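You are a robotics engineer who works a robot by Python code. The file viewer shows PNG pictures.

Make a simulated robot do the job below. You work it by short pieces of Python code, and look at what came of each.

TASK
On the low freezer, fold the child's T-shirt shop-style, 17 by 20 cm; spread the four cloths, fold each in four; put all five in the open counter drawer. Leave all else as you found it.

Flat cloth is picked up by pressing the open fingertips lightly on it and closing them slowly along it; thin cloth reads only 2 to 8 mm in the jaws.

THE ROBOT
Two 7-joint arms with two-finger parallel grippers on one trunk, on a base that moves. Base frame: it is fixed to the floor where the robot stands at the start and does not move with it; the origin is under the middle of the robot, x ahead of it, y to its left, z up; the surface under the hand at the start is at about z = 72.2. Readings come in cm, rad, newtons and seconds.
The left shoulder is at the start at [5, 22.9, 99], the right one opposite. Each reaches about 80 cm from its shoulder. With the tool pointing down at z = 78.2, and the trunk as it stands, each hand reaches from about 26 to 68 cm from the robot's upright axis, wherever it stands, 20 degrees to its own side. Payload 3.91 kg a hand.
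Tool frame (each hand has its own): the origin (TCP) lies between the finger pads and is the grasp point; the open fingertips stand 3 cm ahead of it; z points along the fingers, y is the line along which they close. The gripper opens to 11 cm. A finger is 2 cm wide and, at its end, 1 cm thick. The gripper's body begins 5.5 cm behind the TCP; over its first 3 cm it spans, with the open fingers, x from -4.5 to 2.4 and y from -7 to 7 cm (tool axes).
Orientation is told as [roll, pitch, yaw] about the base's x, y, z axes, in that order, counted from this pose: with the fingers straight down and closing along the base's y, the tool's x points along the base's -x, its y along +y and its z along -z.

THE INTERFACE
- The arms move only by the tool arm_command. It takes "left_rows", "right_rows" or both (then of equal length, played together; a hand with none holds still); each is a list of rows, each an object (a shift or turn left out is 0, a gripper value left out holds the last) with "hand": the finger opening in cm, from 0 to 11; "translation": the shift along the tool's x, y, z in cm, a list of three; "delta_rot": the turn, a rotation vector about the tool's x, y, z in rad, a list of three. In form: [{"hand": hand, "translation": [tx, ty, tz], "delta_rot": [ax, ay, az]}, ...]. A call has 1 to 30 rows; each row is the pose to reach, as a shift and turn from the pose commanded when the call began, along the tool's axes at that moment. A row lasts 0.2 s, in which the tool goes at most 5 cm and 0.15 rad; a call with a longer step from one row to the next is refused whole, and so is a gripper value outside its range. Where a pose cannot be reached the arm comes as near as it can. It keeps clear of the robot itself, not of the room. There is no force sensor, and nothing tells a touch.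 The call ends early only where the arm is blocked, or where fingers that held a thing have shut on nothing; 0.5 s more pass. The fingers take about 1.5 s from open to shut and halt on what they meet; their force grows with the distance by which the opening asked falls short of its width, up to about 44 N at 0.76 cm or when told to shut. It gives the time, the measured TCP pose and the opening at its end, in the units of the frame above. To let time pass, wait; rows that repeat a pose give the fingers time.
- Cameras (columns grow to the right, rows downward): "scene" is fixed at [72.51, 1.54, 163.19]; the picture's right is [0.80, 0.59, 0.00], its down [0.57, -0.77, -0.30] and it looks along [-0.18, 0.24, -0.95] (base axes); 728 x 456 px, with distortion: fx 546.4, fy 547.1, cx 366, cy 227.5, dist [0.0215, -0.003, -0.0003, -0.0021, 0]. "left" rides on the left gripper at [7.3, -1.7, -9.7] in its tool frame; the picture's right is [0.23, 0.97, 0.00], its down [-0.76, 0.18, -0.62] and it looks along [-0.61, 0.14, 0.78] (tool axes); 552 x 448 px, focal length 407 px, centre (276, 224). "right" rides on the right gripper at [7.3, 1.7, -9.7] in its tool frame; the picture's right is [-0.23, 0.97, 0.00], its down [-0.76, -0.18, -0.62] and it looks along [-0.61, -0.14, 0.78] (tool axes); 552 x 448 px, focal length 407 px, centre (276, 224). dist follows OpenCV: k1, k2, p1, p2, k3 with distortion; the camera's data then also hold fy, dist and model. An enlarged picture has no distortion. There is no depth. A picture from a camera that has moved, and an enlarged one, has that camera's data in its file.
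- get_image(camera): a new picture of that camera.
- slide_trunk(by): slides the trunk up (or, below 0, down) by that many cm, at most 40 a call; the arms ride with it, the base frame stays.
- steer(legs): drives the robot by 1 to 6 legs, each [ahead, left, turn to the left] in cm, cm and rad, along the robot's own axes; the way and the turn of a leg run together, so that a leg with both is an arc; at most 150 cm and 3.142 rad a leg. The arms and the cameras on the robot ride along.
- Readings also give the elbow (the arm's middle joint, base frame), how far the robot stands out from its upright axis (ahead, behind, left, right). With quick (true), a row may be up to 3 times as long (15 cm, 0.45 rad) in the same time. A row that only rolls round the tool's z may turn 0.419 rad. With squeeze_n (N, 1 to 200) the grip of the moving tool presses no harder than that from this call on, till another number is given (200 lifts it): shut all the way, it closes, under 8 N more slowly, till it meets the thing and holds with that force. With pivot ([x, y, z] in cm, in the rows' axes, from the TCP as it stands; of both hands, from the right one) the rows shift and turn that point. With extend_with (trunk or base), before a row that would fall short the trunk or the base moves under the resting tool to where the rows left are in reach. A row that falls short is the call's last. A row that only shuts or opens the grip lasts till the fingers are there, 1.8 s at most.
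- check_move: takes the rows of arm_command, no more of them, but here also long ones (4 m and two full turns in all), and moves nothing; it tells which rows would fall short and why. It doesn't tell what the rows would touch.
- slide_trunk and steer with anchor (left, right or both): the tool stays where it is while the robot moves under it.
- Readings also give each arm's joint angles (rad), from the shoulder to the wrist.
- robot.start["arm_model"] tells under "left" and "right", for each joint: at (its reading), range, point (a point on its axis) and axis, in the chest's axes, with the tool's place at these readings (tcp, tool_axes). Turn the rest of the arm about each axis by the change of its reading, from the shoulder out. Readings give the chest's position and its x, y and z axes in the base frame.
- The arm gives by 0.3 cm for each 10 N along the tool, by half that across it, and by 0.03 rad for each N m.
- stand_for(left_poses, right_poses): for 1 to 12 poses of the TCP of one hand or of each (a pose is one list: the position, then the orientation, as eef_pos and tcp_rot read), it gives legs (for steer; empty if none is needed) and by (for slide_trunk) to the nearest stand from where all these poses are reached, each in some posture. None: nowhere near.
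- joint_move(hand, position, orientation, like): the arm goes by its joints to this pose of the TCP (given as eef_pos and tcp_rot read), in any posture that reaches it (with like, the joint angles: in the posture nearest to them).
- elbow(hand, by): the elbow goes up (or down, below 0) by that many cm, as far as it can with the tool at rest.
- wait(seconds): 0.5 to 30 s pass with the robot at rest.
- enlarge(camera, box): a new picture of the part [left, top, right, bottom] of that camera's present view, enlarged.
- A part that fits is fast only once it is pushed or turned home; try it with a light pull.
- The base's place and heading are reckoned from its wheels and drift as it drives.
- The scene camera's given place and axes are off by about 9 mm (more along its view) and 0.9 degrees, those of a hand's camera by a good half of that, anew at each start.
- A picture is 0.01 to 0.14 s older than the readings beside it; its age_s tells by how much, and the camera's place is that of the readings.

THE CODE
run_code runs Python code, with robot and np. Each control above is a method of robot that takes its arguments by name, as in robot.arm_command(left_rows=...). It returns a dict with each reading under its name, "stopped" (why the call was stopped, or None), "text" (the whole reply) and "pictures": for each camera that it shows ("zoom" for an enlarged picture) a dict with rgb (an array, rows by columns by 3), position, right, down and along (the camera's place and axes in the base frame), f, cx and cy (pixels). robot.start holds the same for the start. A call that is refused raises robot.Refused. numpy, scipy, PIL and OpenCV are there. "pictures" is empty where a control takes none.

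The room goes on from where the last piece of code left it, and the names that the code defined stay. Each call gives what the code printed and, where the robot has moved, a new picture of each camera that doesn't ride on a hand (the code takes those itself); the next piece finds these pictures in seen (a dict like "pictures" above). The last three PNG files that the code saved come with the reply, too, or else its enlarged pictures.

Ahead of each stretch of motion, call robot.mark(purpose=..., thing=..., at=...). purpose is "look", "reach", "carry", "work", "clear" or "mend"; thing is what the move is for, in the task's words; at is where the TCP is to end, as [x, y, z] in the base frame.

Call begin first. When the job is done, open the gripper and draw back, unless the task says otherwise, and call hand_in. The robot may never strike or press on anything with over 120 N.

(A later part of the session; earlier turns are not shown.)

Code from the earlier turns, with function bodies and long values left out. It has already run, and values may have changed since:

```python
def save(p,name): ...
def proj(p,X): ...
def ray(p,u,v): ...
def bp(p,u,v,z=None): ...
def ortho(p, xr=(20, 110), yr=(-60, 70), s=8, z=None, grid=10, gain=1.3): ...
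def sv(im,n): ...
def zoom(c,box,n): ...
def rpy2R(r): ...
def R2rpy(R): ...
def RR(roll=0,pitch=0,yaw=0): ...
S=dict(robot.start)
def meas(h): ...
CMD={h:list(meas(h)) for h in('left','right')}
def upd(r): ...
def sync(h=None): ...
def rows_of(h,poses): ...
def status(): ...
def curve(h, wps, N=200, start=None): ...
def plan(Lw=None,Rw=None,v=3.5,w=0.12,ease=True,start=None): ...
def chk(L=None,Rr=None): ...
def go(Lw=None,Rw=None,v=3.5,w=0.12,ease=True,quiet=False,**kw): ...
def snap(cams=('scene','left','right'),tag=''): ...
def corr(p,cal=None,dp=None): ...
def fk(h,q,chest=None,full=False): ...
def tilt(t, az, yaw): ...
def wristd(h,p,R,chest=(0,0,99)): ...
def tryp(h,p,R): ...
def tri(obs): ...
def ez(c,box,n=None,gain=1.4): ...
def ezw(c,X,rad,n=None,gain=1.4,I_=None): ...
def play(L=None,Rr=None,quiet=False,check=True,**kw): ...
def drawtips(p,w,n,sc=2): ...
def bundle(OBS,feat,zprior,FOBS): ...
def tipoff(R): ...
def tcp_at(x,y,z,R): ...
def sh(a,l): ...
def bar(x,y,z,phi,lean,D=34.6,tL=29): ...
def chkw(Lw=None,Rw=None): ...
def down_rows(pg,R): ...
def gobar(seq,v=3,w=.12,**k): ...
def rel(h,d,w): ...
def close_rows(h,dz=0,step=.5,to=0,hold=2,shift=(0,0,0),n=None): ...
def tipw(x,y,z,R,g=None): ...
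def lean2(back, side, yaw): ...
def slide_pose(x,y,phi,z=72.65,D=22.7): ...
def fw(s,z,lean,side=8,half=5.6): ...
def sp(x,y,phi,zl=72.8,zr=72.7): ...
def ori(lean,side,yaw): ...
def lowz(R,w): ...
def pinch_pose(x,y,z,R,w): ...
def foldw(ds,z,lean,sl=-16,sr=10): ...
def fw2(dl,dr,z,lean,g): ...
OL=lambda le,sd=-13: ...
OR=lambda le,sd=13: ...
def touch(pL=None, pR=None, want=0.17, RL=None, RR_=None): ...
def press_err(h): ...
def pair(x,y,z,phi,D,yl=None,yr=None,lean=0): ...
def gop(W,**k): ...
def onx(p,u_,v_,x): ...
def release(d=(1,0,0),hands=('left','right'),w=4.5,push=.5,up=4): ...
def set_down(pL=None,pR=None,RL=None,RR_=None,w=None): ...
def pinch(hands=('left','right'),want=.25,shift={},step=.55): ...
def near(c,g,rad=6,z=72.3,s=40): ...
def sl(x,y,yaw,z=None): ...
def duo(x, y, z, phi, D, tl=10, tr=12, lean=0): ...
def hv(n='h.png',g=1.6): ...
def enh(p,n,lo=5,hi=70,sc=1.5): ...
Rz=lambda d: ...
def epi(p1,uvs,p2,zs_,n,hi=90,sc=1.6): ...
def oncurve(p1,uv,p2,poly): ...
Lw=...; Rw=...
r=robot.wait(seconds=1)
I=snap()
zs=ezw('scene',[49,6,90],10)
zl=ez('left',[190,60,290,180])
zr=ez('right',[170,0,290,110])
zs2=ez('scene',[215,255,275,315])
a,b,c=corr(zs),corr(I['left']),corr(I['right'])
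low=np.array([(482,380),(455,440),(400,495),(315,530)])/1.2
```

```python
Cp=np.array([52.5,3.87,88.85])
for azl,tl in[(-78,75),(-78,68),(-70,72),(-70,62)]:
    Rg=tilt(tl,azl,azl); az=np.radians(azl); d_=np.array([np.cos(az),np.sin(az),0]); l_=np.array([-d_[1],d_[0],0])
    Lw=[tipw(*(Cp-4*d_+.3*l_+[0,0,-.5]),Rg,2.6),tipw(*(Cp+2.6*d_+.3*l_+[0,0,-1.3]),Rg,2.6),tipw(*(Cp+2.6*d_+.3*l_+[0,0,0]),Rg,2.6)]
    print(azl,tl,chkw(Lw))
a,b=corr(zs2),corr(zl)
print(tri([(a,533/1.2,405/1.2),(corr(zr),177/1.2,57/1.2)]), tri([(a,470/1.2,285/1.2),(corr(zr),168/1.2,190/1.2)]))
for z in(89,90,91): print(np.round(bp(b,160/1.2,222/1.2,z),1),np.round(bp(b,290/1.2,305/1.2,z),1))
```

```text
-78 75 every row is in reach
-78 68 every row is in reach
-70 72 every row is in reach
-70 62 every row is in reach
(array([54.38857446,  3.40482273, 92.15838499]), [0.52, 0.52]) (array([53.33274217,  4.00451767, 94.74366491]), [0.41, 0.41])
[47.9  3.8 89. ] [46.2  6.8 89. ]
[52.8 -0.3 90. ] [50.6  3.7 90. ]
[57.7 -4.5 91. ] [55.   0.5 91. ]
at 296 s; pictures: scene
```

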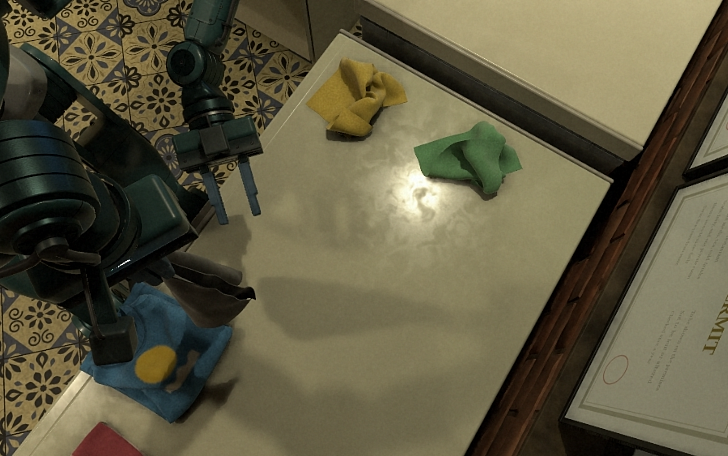

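```python
Rg=tilt(74,-76,-76); az=np.radians(-76); d_=np.array([np.cos(az),np.sin(az),0]); l_=np.array([-d_[1],d_[0],0])
go([tipw(*(Cp-5.5*d_+[0,0,-.3]),Rg,3.4)],v=2.5); r=robot.wait(seconds=3); upd(r); sync('left')
I0=snap(); r=robot.wait(seconds=.5); upd(r); I=snap()
sv(np.clip(np.hstack([I0['left']['rgb'],I['left']['rgb']])*2.4,0,255).astype(np.uint8),'h.png')
zs=ez('scene',[205,250,285,330]); enh(zs,'z3.png',hi=110,sc=1.2); zr=ez('right',[150,0,310,140]); enh(zr,'z2.png',hi=70,sc=1.2)
```

```text
left pos [50.48 11.94 89.4 ] rpy [  0.1 -74.3 -76. ] w 3.51 err [-0.   -0.02  0.04] aerr 0.006 elb [19.91, 44.41, 96.59]
  right pos [ 50.05   0.03 114.  ] rpy [  0.1  -0.1 159.8] w 0.18 err [0.05 0.03 0.05] aerr 0.005 elb [37.0, -25.5, 124.09]
  t 299.4 chest [3.86, -3.69, 111.0] base [4.17, -3.47, 0.001]
at 303 s; pictures: scene, h.png, z3.png, z2.png
```

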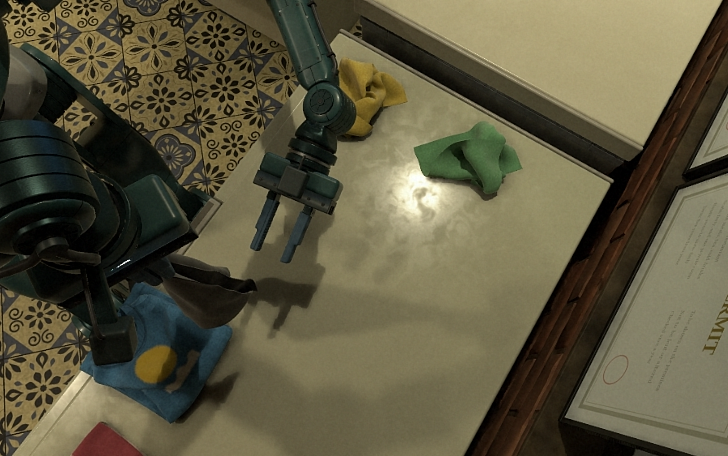

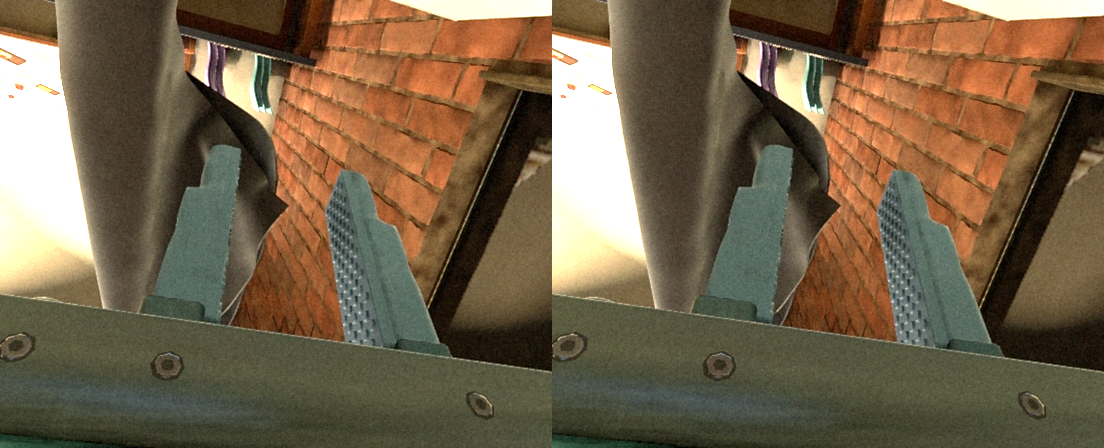

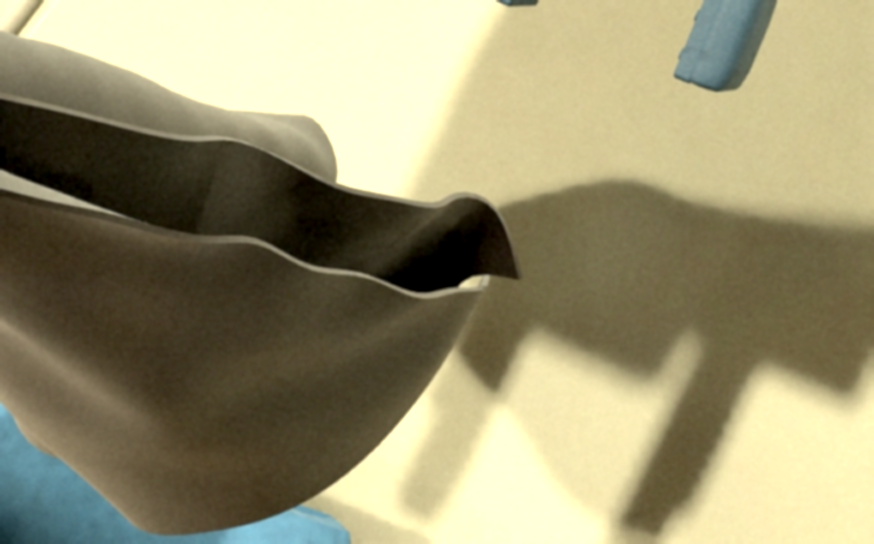

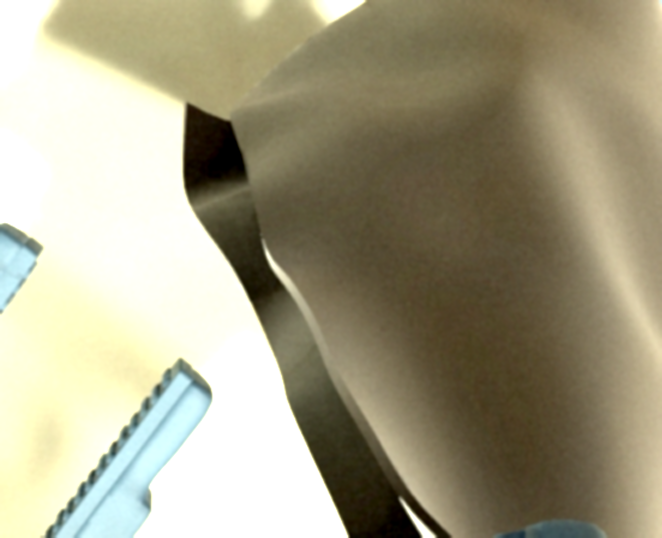

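```python
zl=ez('left',[170,50,330,260]); enh(zl,'z1.png',hi=70,sc=1.5)
a,b,c=corr(zs),corr(I['left']),corr(zr)
A3=tri([(a,519/1.2,278/1.2),(b,286.5,205),(c,187/1.2,102/1.2)]); print('A',A3)
for q in[(487,282),(489,276)]: print('C',tri([(a,q[0]/1.2,q[1]/1.2),(c,233/1.2,108/1.2)]))
epi(a,[(487/1.2,282/1.2),(440/1.2,368/1.2),(519/1.2,278/1.2)],corr(zl),np.arange(86,94,.5),'z2.png',hi=70,sc=1.6)
```

```text
A (array([53.63548871,  4.50180967, 91.21851729]), [0.51, 0.11, 0.52])
C (array([53.25667044,  3.92524585, 91.66340439]), [0.46, 0.46])
C (array([53.18948979,  4.01803807, 91.42117587]), [0.41, 0.41])
at 303 s; pictures: z1.png, z2.png
```

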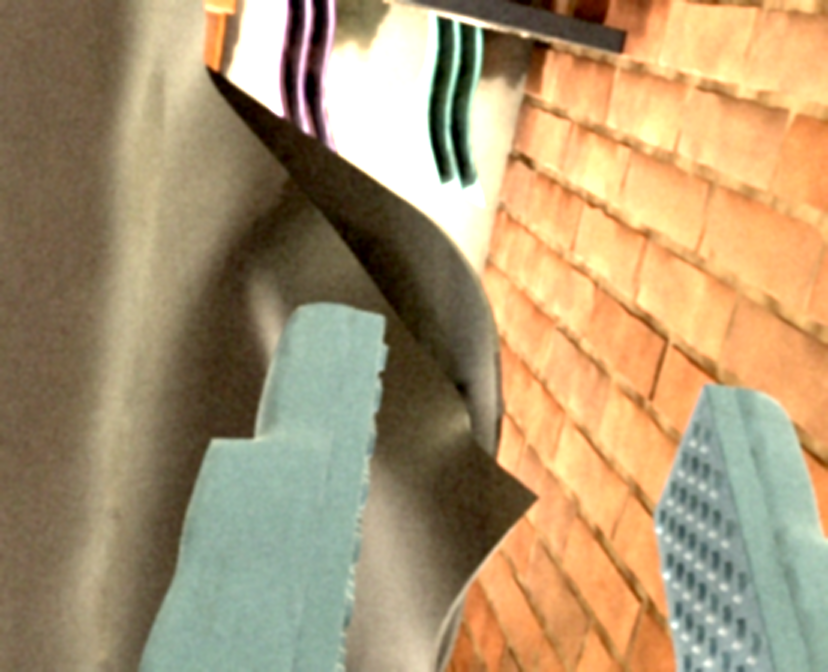

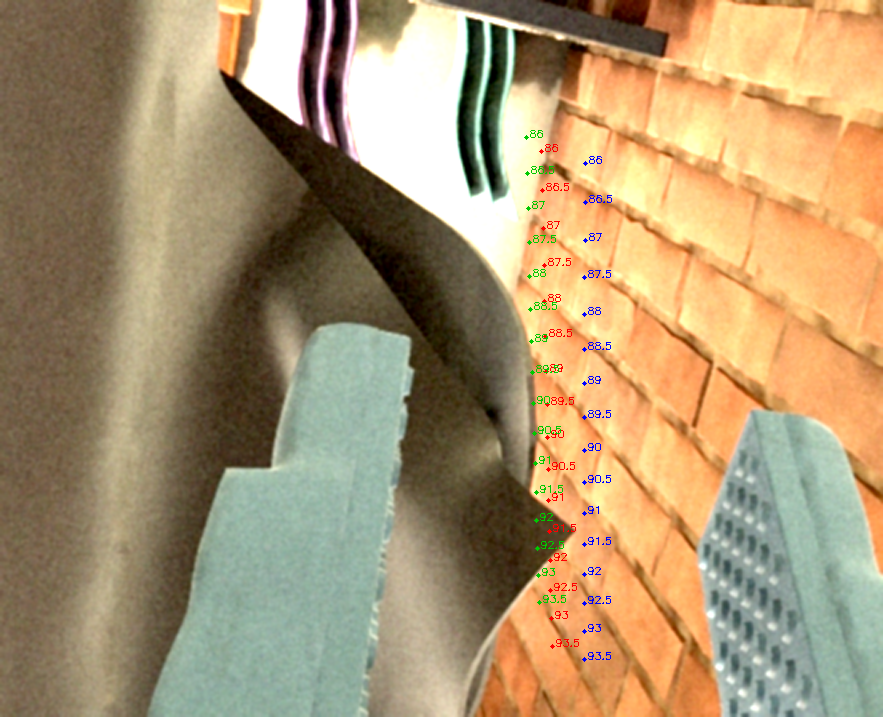

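```python
Cp=np.array([52.45,4.0,88.9]); Rg=tilt(83,-78,-78); az=np.radians(-78); d_=np.array([np.cos(az),np.sin(az),0]); l_=np.array([-d_[1],d_[0],0])
Lw=[tipw(*(Cp-2.5*d_+.3*l_+[0,0,-1.7]),Rg,2.6),tipw(*(Cp+2.4*d_+.3*l_+[0,0,-1.7]),Rg,2.6),tipw(*(Cp+2.6*d_+.3*l_+[0,0,.1]),Rg,2.6)]
go(Lw,v=1.3)
I=snap(); enh(I['left'],'z1.png',hi=80); zs=ez('scene',[215,255,285,325]); enh(zs,'z3.png',hi=110,sc=1.2); zr=ez('right',[150,0,310,140]); enh(zr,'z2.png',hi=70,sc=1.2)
```

```text
left pos [52.7   4.4  89.36] rpy [ -0.4 -82.8 -77.7] w 2.72 err [0.02 0.02 0.  ] aerr 0.004 elb [23.61, 39.19, 92.38]
  right pos [ 50.06   0.02 113.97] rpy [  0.1  -0.1 159.8] w 0.18 err [0.06 0.02 0.02] aerr 0.005 elb [37.0, -25.5, 124.09]
  t 305.1 chest [3.86, -3.69, 111.04] base [4.17, -3.47, 0.001]
at 305 s; pictures: scene, z1.png, z3.png, z2.png
```

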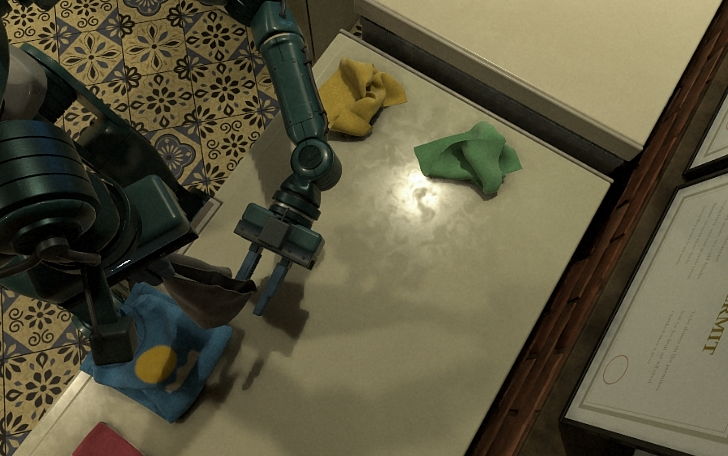

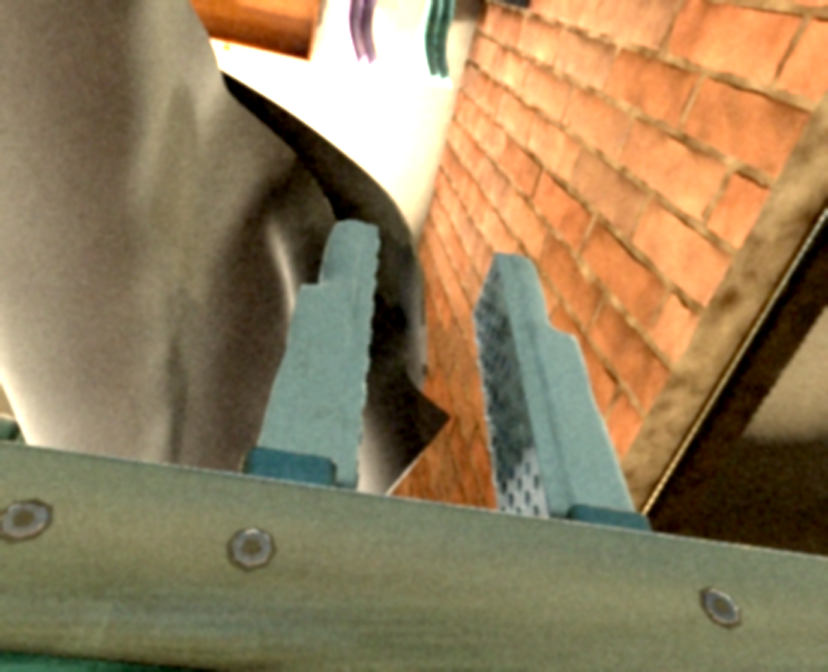

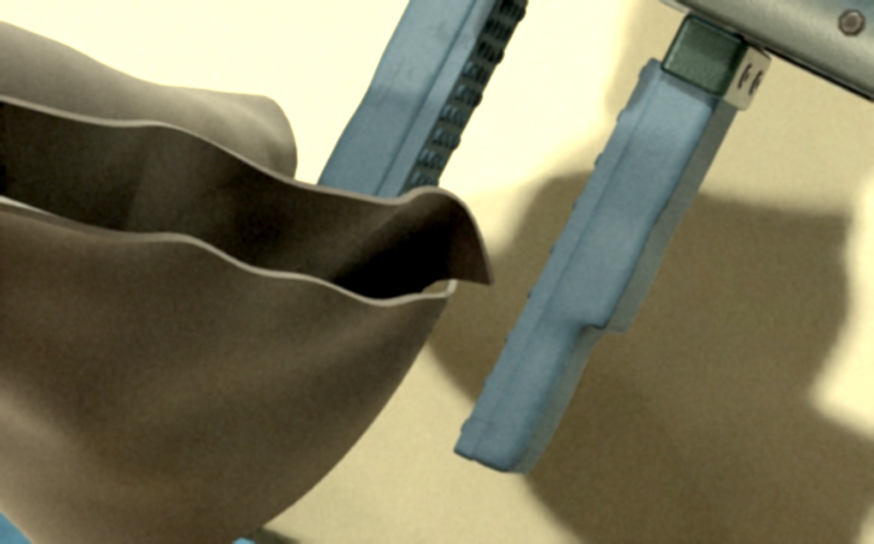

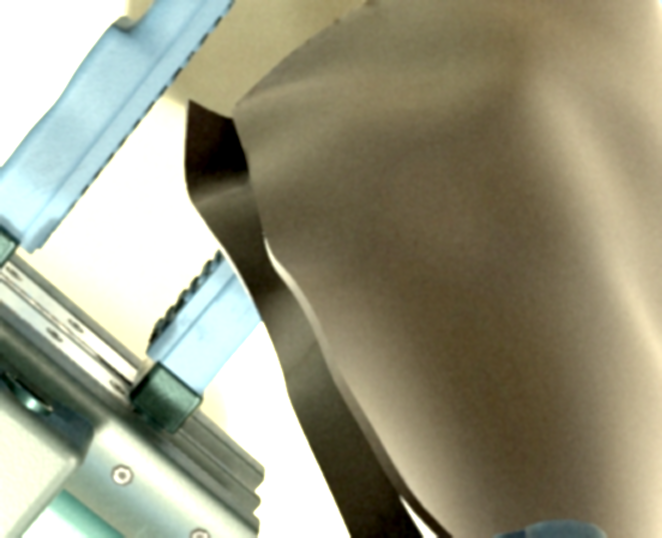

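```python
p,R=CMD['left']
play([(p+[0,0,.5]-l_*s,R,w) for s,w in((0,2.6),(.1,1.6),(.2,.7),(.2,0),(.2,0))])
assert S['left_gripper_width']>.04
robot.mark(purpose='work',thing='brown cloth',at=[40,24,100])
tl_=CMD['left'][0]+2.95*R[:,2]; print(np.linalg.norm(tl_-[50,0,111]))
Lw=[tipw(52,11,91.5,tilt(62,-82,-82)),tipw(49,20,96,tilt(35,-88,-88)),tipw(43,24.3,99,tilt(8,-89,-89))]
Rw=[tipw(49,1,108.5,RR(0,0,140)),tipw(47,2.5,104,RR(0,0,112)),tipw(43,3.5,99,RR(0,0,91))]
for a_,b_ in zip(Lw,Rw): print(np.linalg.norm(a_[0]+2.95*a_[1][:,2]-b_[0]-2.95*b_[1][:,2]))
go(Lw,Rw,v=2.4,w=.1); r=robot.wait(seconds=.8); upd(r)
I=snap(); hv(g=2.2); zs=ezw('scene',[43,14,88],18,'z1.png',2.2)
```

```text
left pos [52.45  4.34 89.84] rpy [ -0.4 -82.9 -77.7] w 0.22 err [-0.03 -0.   -0.02] aerr 0.002 elb [23.49, 39.38, 92.5]
  right pos [ 50.06   0.02 113.98] rpy [  0.1  -0.1 159.8] w 0.18 err [0.06 0.02 0.03] aerr 0.005 elb [37.0, -25.5, 124.09]
  t 306.6 chest [3.86, -3.69, 111.04] base [4.17, -3.47, 0.001]
21.770885294878777
19.949937343260007
19.345542122153105
20.8
  left pos [ 43.04  24.71 101.9 ] rpy [ -0.1  -7.9 -88.8] w 0.22 err [ 0.05 -0.   -0.02] aerr 0.004 elb [23.0, 46.8, 109.51]
  right pos [ 43.01   3.55 101.91] rpy [ 0.2  0.1 91. ] w 0.18 err [ 0.01  0.05 -0.04] aerr 0.004 elb [37.9, -25.99, 121.91]
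  t 310.1 chest [3.86, -3.69, 110.98] base [4.17, -3.47, 0.001]
at 311 s; pictures: scene, h.png, z1.png
```

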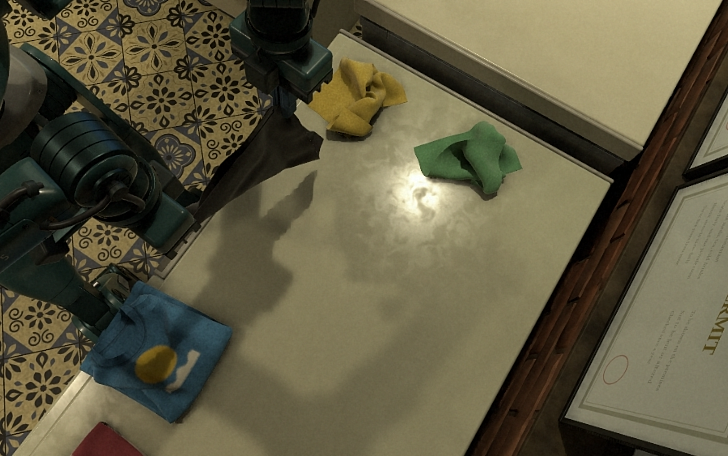

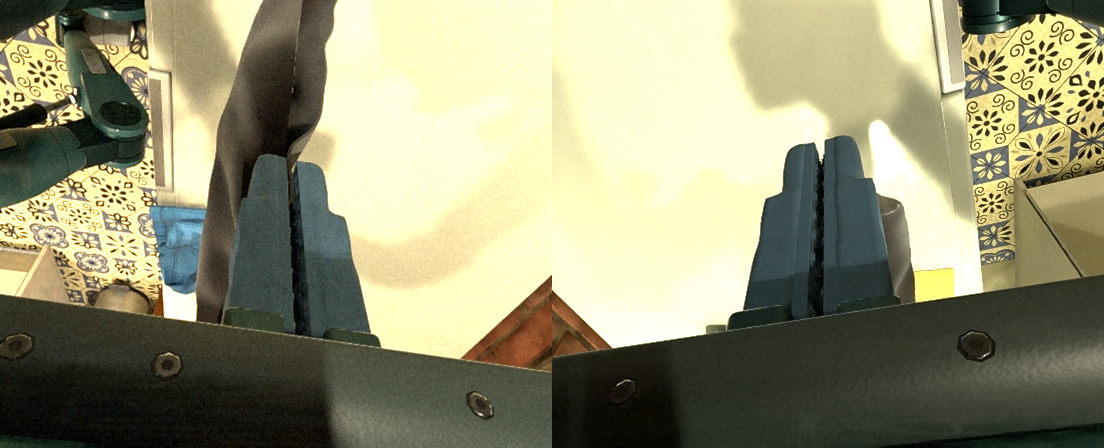

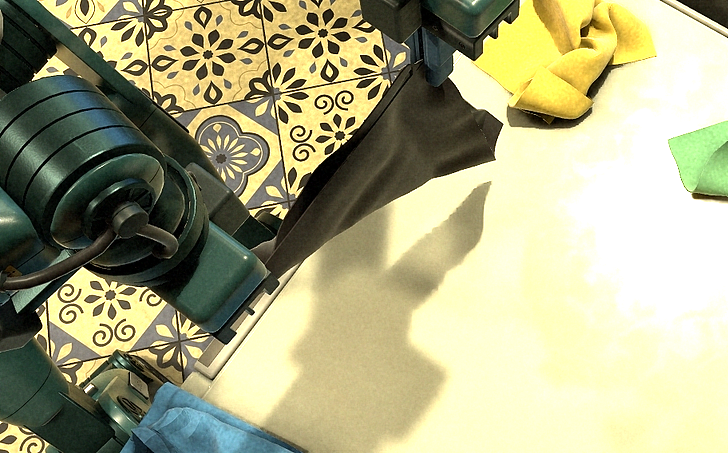

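```python
zl=ez('left',[200,90,360,260]); enh(zl,'z1.png',hi=70,sc=1.3); zs=ez('scene',[245,75,335,175]); enh(zs,'z2.png',hi=60,sc=1.2); enh(I['left'],'z3.png',hi=70)
```

```text
at 311 s; pictures: z1.png, z2.png, z3.png
```

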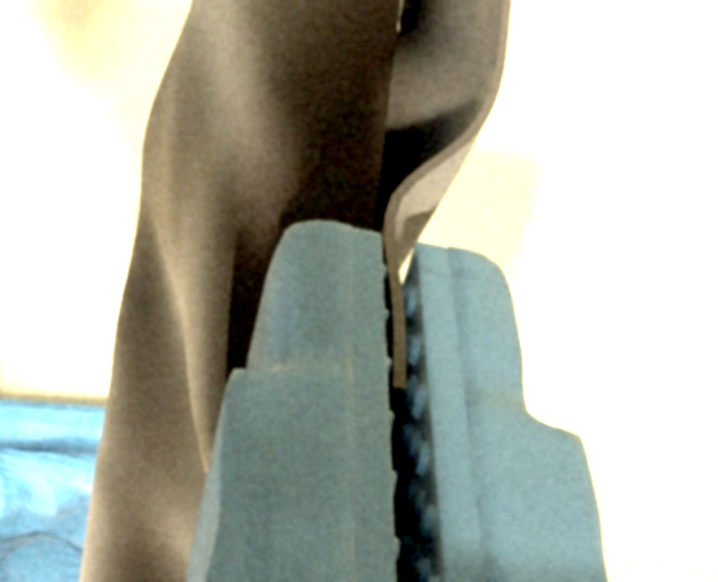

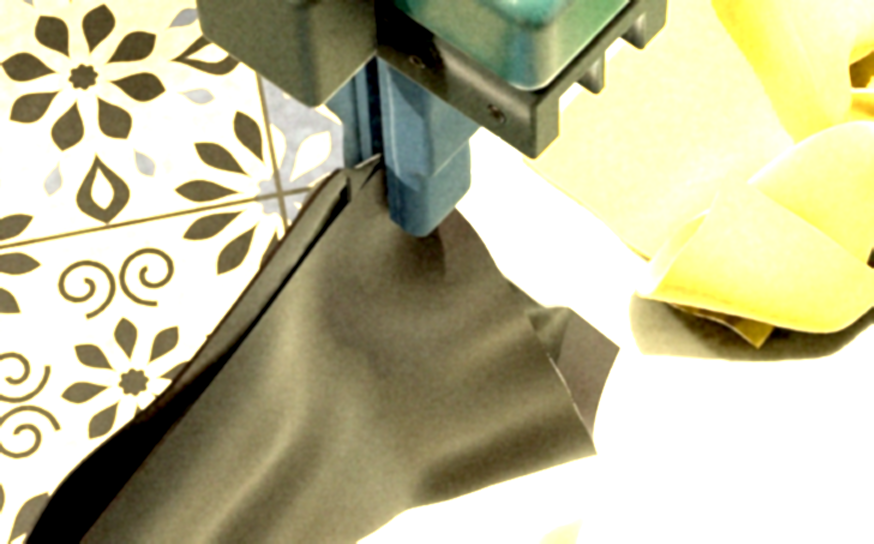

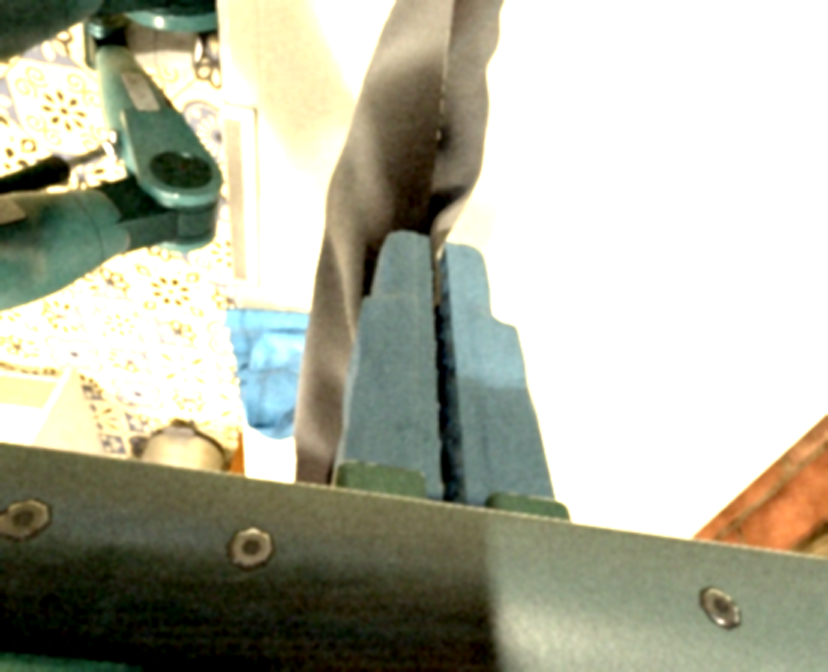

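```python
robot.mark(purpose='mend',thing='brown cloth',at=[52.5,4.3,89])
Rg=tilt(86,-78,-78)
Lw=[tipw(49,20,96,tilt(35,-88,-88)),tipw(52,11,91.5,tilt(62,-82,-82)),tipw(53.1,1.5,89.5,Rg)]
Rw=[tipw(47,2.5,104,RR(0,0,112)),tipw(49,1,108.5,tilt(4,140,140)),tipw(50,0,111,tilt(6,160,160))]
go(Lw,Rw,v=2.4,w=.1)
p,R=CMD['left']
play([(p,R,1.5),(p+[0,0,-.2],R,2.8),(p+[0,0,-.7],R,3),(p+[0,0,-1.0],R,3)]); r=robot.wait(seconds=2.5); upd(r)
I=snap(); enh(I['left'],'z1.png',hi=80); zs=ez('scene',[215,255,285,325]); enh(zs,'z3.png',hi=110,sc=1.2); zr=ez('right',[150,0,310,140]); enh(zr,'z2.png',hi=70,sc=1.2)
```

```text
left pos [52.52  4.4  89.73] rpy [ -2.  -86.1 -76.3] w 0.22 err [0.03 0.02 0.02] aerr 0.006 elb [23.3, 39.0, 91.91]
  right pos [ 50.28  -0.05 113.98] rpy [  0.2  -5.7 159.9] w 0.18 err [-0.01  0.06  0.05] aerr 0.007 elb [37.0, -25.1, 124.11]
  t 314.6 chest [3.85, -3.69, 111.06] base [4.17, -3.47, 0.001]
  left pos [52.54  4.42 88.72] rpy [ -2.8 -86.  -75.3] w 3.01 err [0.05 0.04 0.01] aerr 0.004 elb [23.0, 38.71, 91.4]
  right pos [ 50.3   -0.04 113.96] rpy [  0.2  -5.7 159.8] w 0.18 err [0.01 0.07 0.03] aerr 0.007 elb [37.0, -25.1, 124.11]
  t 316.1 chest [3.86, -3.69, 111.05] base [4.17, -3.47, 0.001]
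at 319 s; pictures: scene, z1.png, z3.png, z2.png
```

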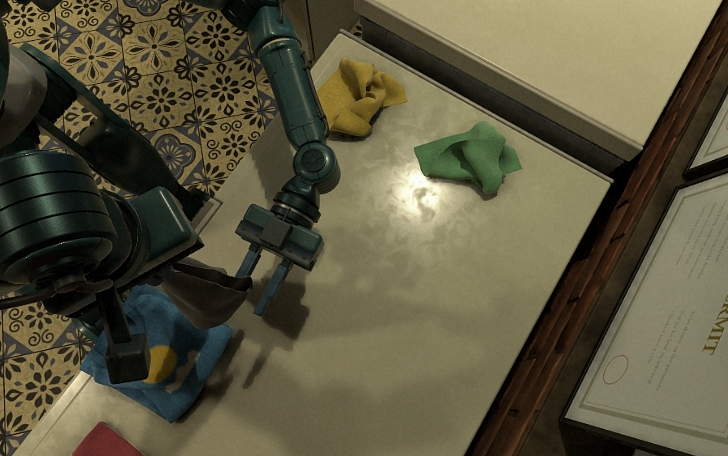

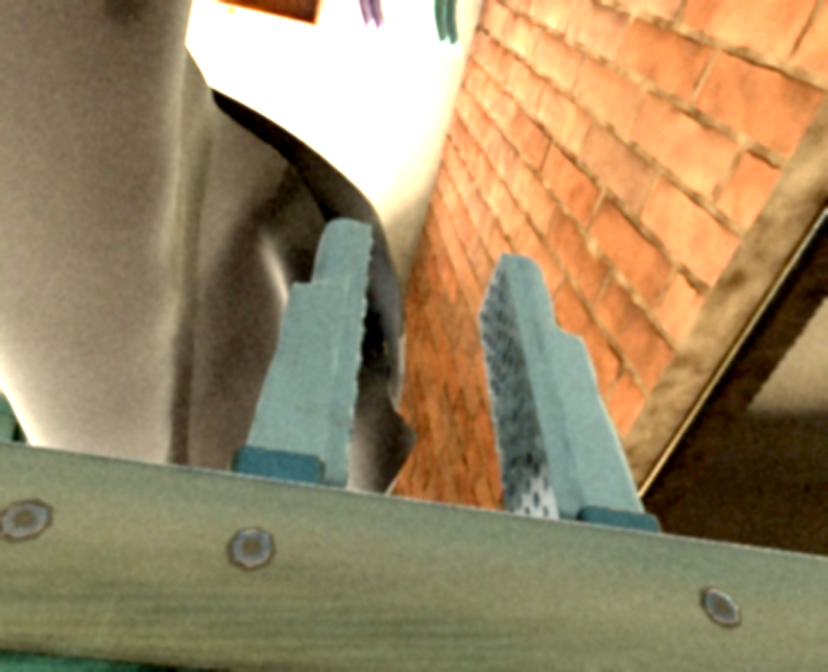

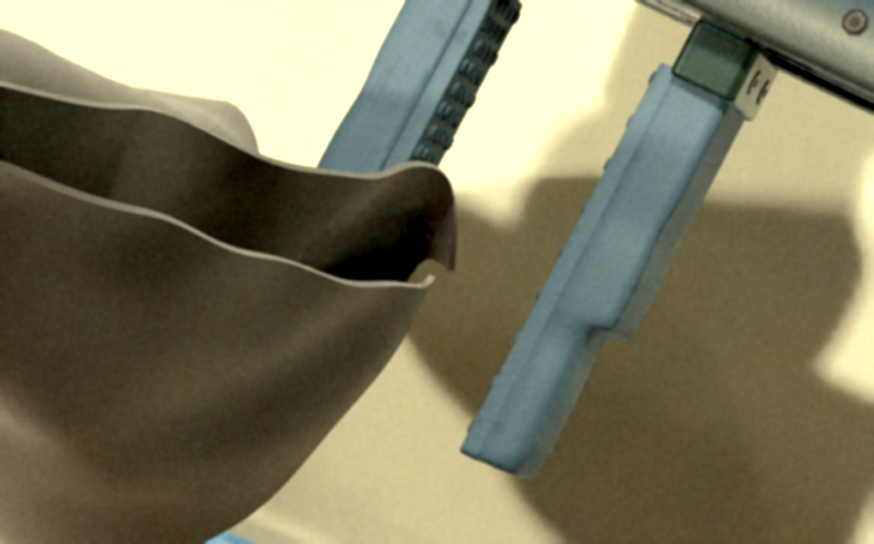

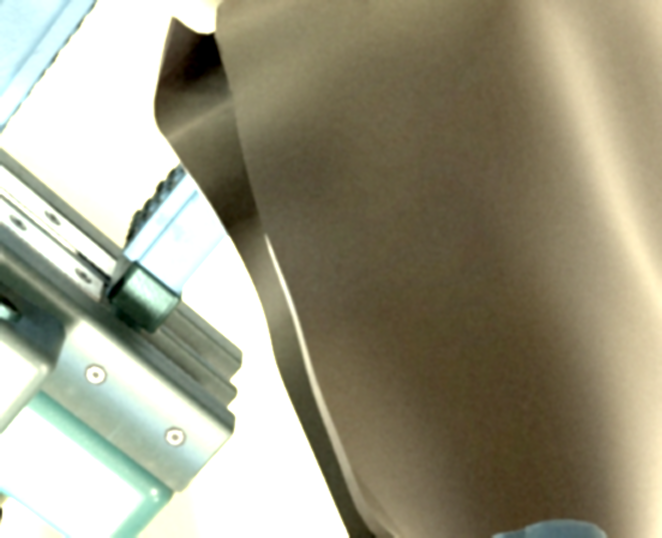

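```python
I=snap()
status()
sv(I['left']['rgb'],'l.png'); sv(I['right']['rgb'],'r.png'); sv(I['scene']['rgb'],'s.png')
```

```text
left pos [52.53  4.4  88.74] rpy [ -2.5 -86.  -75.6] w 3.01 err [0.04 0.02 0.03] aerr 0.003 elb [23.0, 38.71, 91.4]
  right pos [ 50.31  -0.05 113.96] rpy [  0.2  -5.7 159.8] w 0.18 err [0.02 0.06 0.03] aerr 0.007 elb [37.0, -25.1, 124.11]
  t 318.7 chest [3.86, -3.69, 111.05] base [4.17, -3.47, 0.001]
at 319 s; pictures: l.png, r.png, s.png
```

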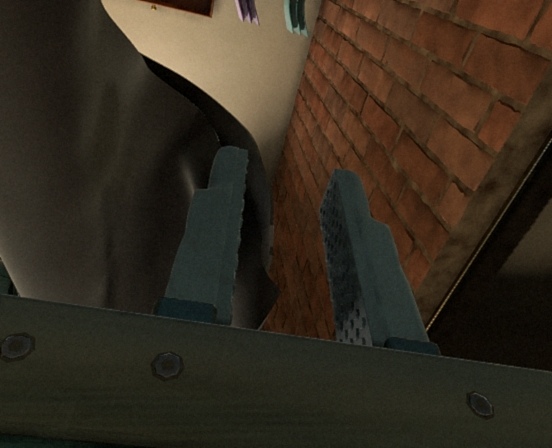

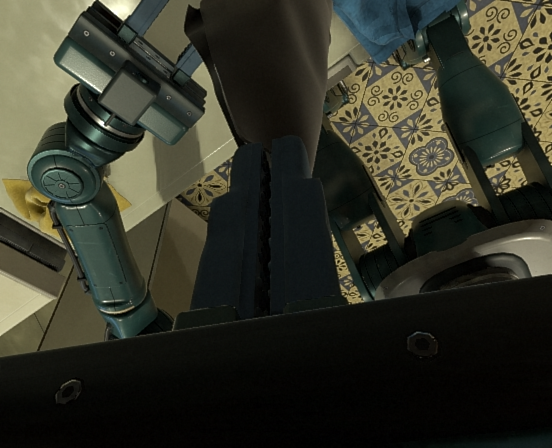

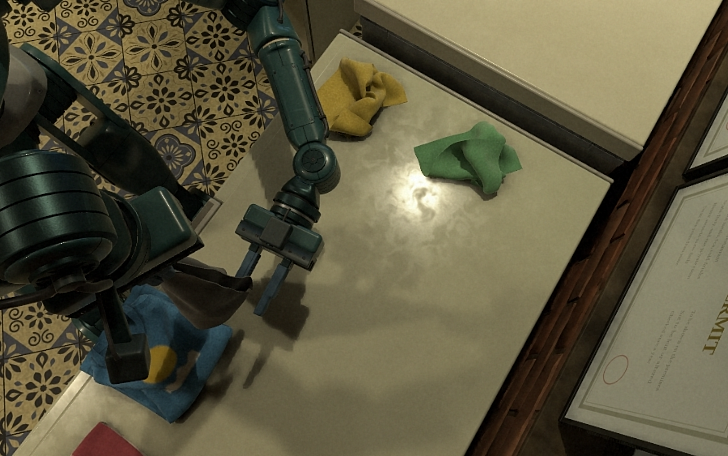

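```python
a=ez('left',[130,40,370,340],None); enh(a,'l.png',hi=80,sc=1.3)
b=ez('scene',[195,235,305,335],None); enh(b,'s.png',hi=100,sc=1.5)
c=ez('right',[130,0,290,130],None); enh(c,'r.png',hi=90,sc=1.5)
print(CMD['left'])
```

```text
[array([52.48815458,  4.3785064 , 88.7057816 ]), array([[-0.01450319,  0.9781476 ,  0.20740523],
       [ 0.06823213,  0.20791169, -0.97576488],
       [-0.99756405,  0.        , -0.06975647]])]
at 319 s; pictures: l.png, s.png, r.png
```

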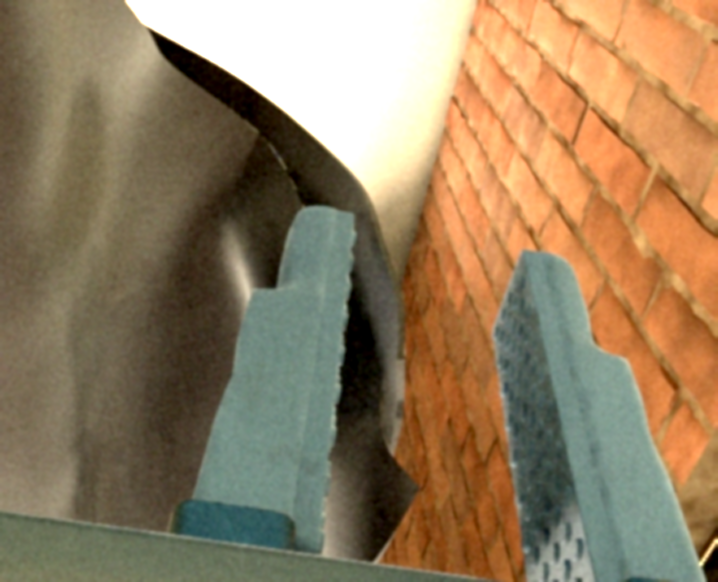

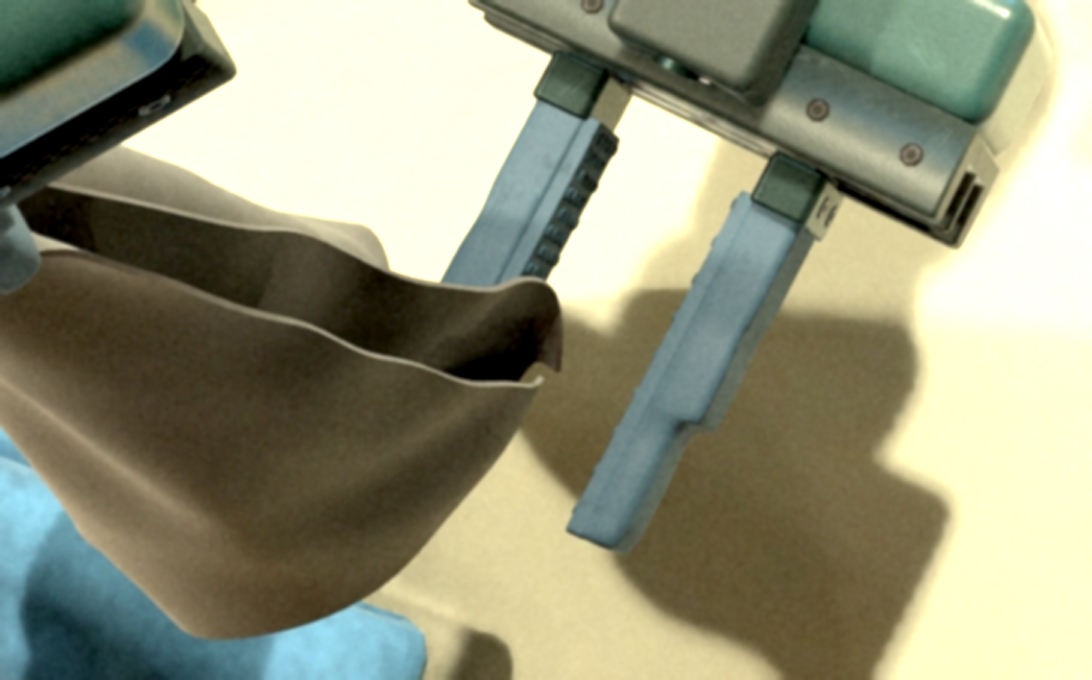

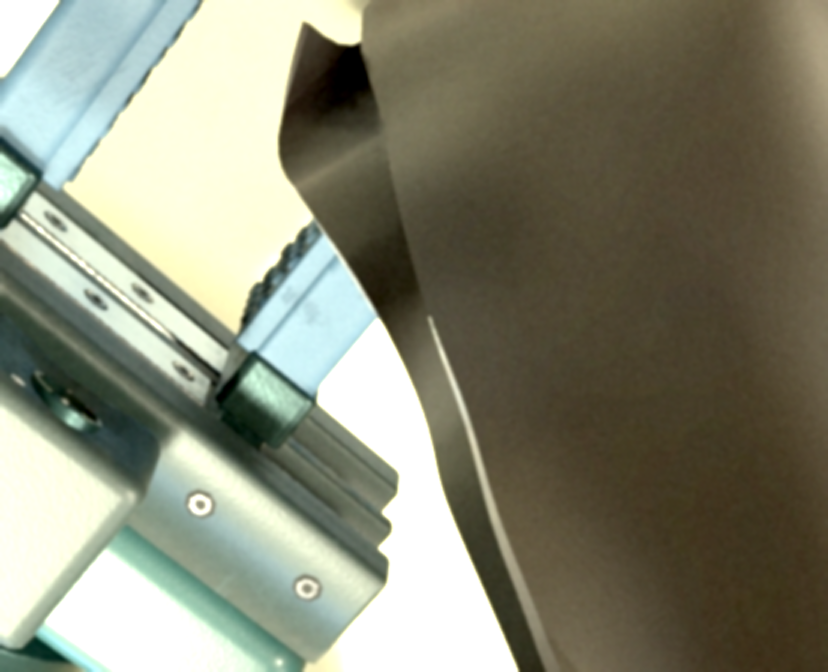

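```python
print(a['rgb'].shape,b['rgb'].shape,c['rgb'].shape)
A_,B_,C_=corr(a),corr(b),corr(c)
pl,Rl=meas('left')
def show(name,obs):
    out=tri(obs); X=out[0] if isinstance(out,tuple) else out
    print(name,out,'tool',np.round(Rl.T@(X-pl),2))
show('L416+S1',[(A_,416/1.3,490/1.3),(B_,558/1.5,370/1.5)])
show('L416+S2',[(A_,416/1.3,490/1.3),(B_,542/1.5,380/1.5)])
show('L416+R',[(A_,416/1.3,490/1.3),(C_,304/1.5,22/1.5)])
show('R+S1',[(C_,304/1.5,22/1.5),(B_,558/1.5,370/1.5)])
show('R+S2',[(C_,304/1.5,22/1.5),(B_,542/1.5,380/1.5)])
show('L400+S2',[(A_,400/1.3,358/1.3),(B_,542/1.5,380/1.5)])
show('L400+S1',[(A_,400/1.3,358/1.3),(B_,558/1.5,370/1.5)])
```

```text
(448, 552, 3) (453, 728, 3) (448, 552, 3)
L416+S1 (array([53.34912745,  3.79543958, 91.82466405]), [0.12, 0.12]) tool [-3.13  0.67  0.54]
L416+S2 (array([53.41196359,  3.47285748, 92.15155009]), [0.03, 0.03]) tool [-3.48  0.66  0.85]
L416+R (array([52.6767036 ,  4.9979036 , 90.63888669]), [0.03, 0.03]) tool [-1.86  0.26 -0.69]
R+S1 (array([53.4996701 ,  3.95663567, 93.44359794]), [0.44, 0.44]) tool [-4.74  0.84  0.3 ]
R+S2 (array([53.6785974 ,  3.61007951, 94.57626462]), [0.45, 0.45]) tool [-5.9   0.94  0.6 ]
L400+S2 (array([52.43571429,  3.53507288, 88.97574953]), [0.13, 0.13]) tool [-0.29 -0.27  0.81]
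L400+S1 (array([52.39874431,  3.87177969, 88.72844603]), [0.22, 0.22]) tool [-0.02 -0.24  0.49]
at 319 s; pictures: none, as the robot has not moved
```

```python
robot.mark(purpose='mend',thing='brown cloth',at=[52.2,4.3,88.7])
pl,Rl=CMD['left']
play(close_rows('left',step=.55,shift=-0.3*Rl[:,1],hold=1),None)
I=snap()
a=ez('left',[150,60,390,360],None); enh(a,'l.png',hi=80,sc=1.3)
b=ez('scene',[195,235,305,335],None); enh(b,'s.png',hi=100,sc=1.5)
c=ez('right',[130,0,290,130],None); enh(c,'r.png',hi=90,sc=1.5)
```

```text
left pos [52.21  4.29 88.66] rpy [ -2.8 -86.  -75.3] w 0.16 err [ 0.02 -0.03 -0.05] aerr 0.004 elb [22.79, 38.8, 91.4]
  right pos [ 50.3   -0.05 113.96] rpy [  0.2  -5.7 159.8] w 0.18 err [0.01 0.06 0.03] aerr 0.007 elb [37.0, -25.1, 124.11]
  t 321.7 chest [3.86, -3.69, 111.05] base [4.17, -3.47, 0.001]
at 322 s; pictures: scene, l.png, s.png, r.png
```

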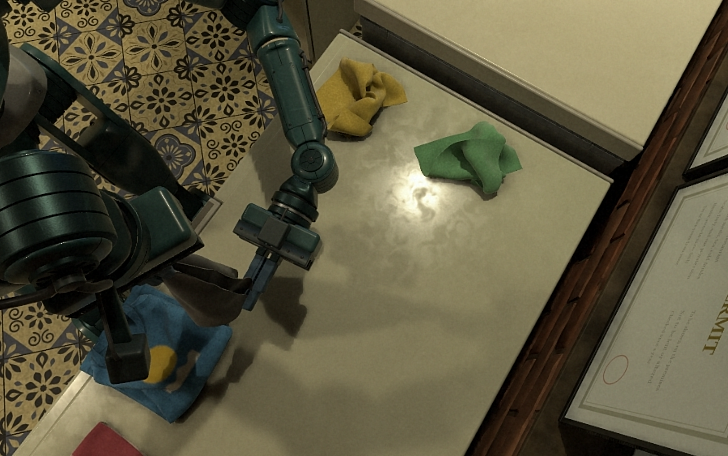

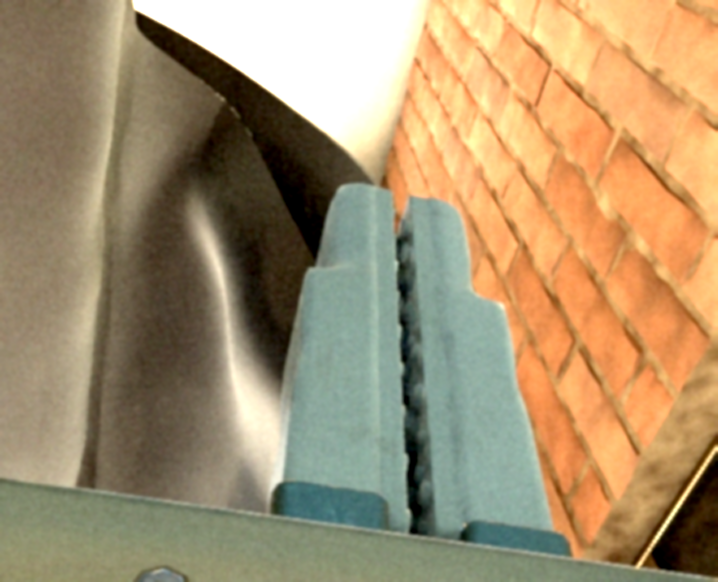

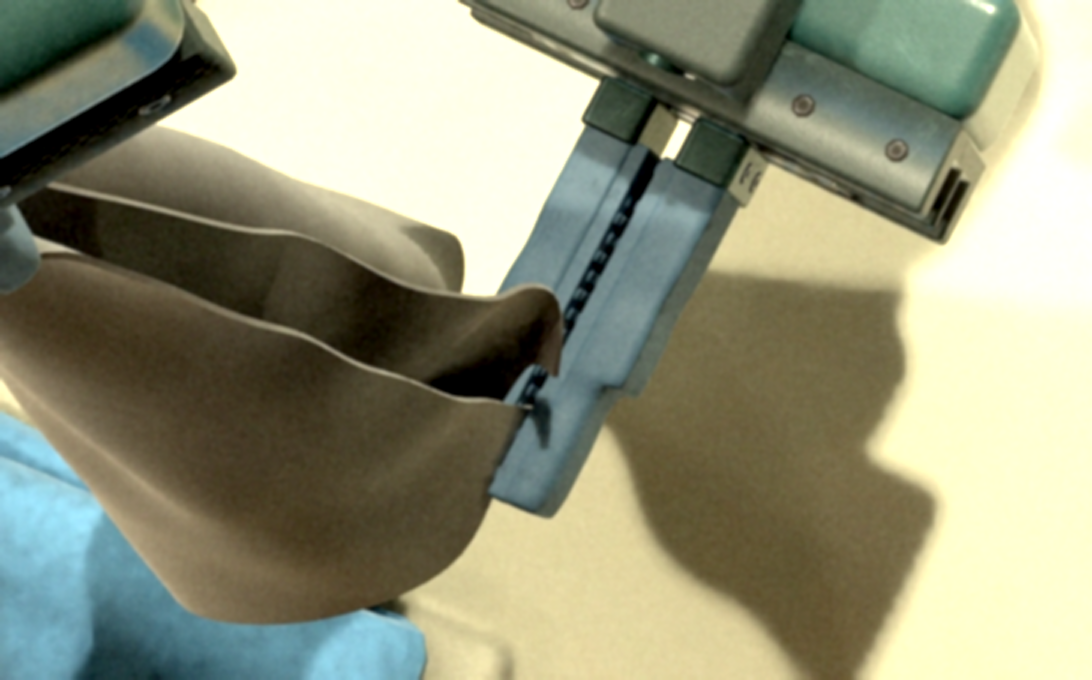

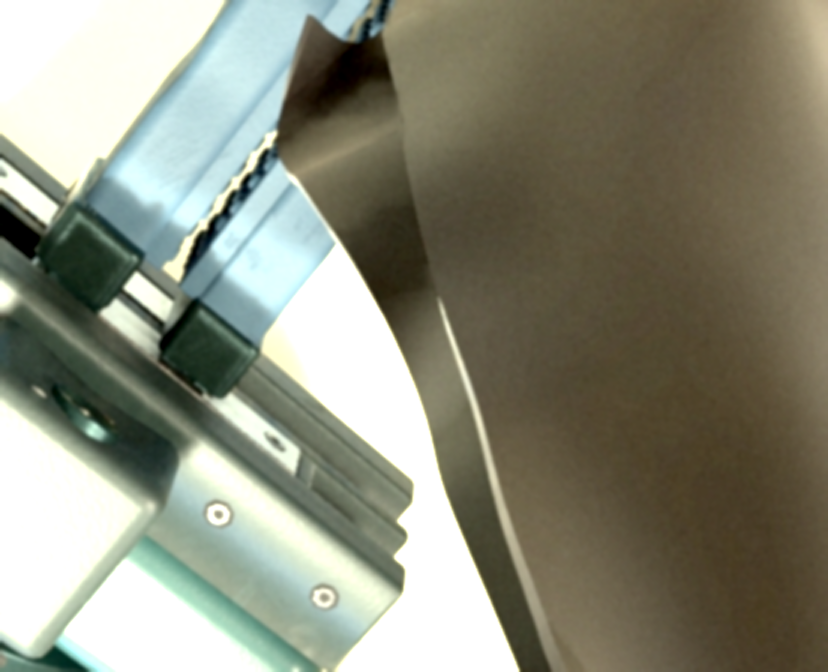

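```python
robot.mark(purpose='work',thing='brown cloth',at=[43,24,102])
Lw=[tipw(51.8,11,91.5,tilt(62,-82,-82)),tipw(49,20,96,tilt(35,-88,-88)),tipw(43,24.3,99,tilt(8,-89,-89))]
Rw=[tipw(49,1,108.5,RR(0,0,140)),tipw(47,2.5,104,RR(0,0,112)),tipw(43,3.5,99,RR(0,0,91))]
go(Lw,Rw,v=3.0)
upd(robot.wait(seconds=1.0))
I=snap(); hv('h.png',1.8)
b=ezw('scene',[43,13,90],24); enh(b,'s.png',hi=140,sc=1.3)
```

```text
left pos [ 43.13  24.73 101.89] rpy [ -0.2  -8.  -89. ] w 0.16 err [ 0.14  0.02 -0.03] aerr 0.004 elb [23.09, 46.68, 109.39]
  right pos [ 43.08   3.5  101.9 ] rpy [ 0.2  0.1 90.7] w 0.18 err [ 0.08  0.   -0.05] aerr 0.007 elb [37.2, -25.8, 123.7]
  t 325.5 chest [3.86, -3.69, 111.03] base [4.17, -3.47, 0.001]
at 327 s; pictures: scene, h.png, s.png
```

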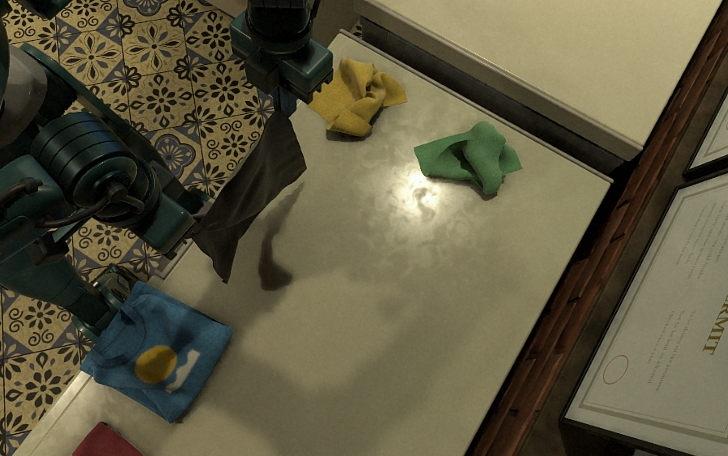

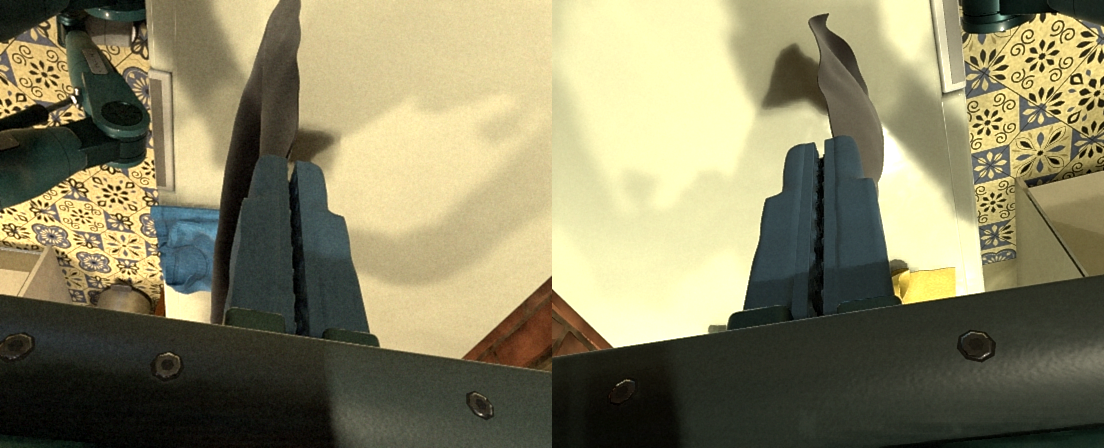

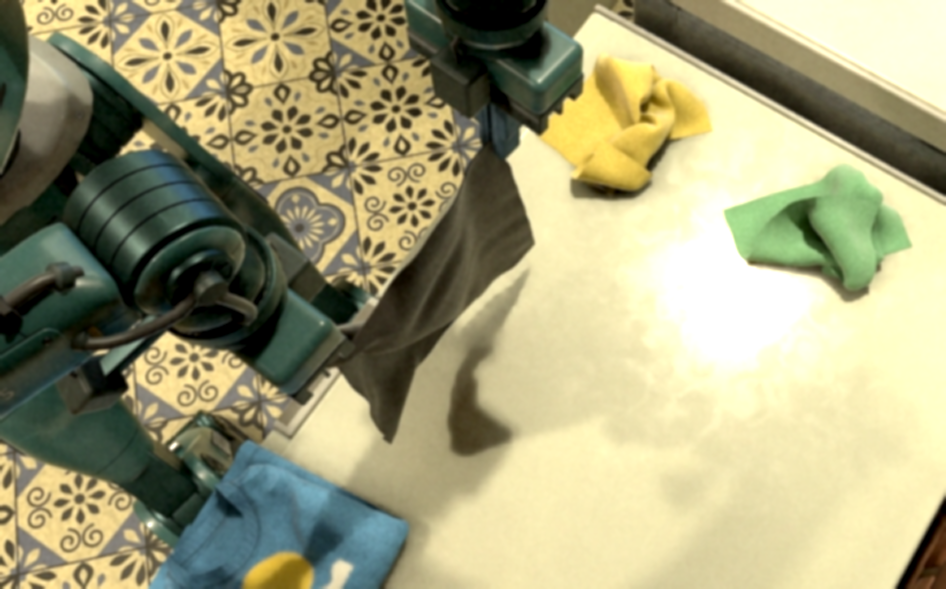

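```python
b=ez('scene',[160,85,340,300],None); enh(b,'s.png',hi=90,sc=2)
a=ez('left',[190,0,350,200],None); enh(a,'l.png',hi=110,sc=1.5)
c=ez('right',[220,0,380,200],None); enh(c,'r.png',hi=110,sc=1.5)
print(b['rgb'].shape,a['rgb'].shape)
B_=corr(b)
for nm,P in dict(L=[43.1,24.3,99],R=[43.1,3.5,99],Lb=[43,24.3,76],Rb=[43,3.5,76]).items(): print(nm,proj(B_,P)*2)
```

```text
(453, 728, 3) (448, 552, 3)
L [867.25287686  94.36469578]
R [403.86806195 608.06869385]
Lb [941.60160316 380.23238617]
Rb [597.91721839 782.16116771]
at 329 s; pictures: s.png, l.png, r.png
```

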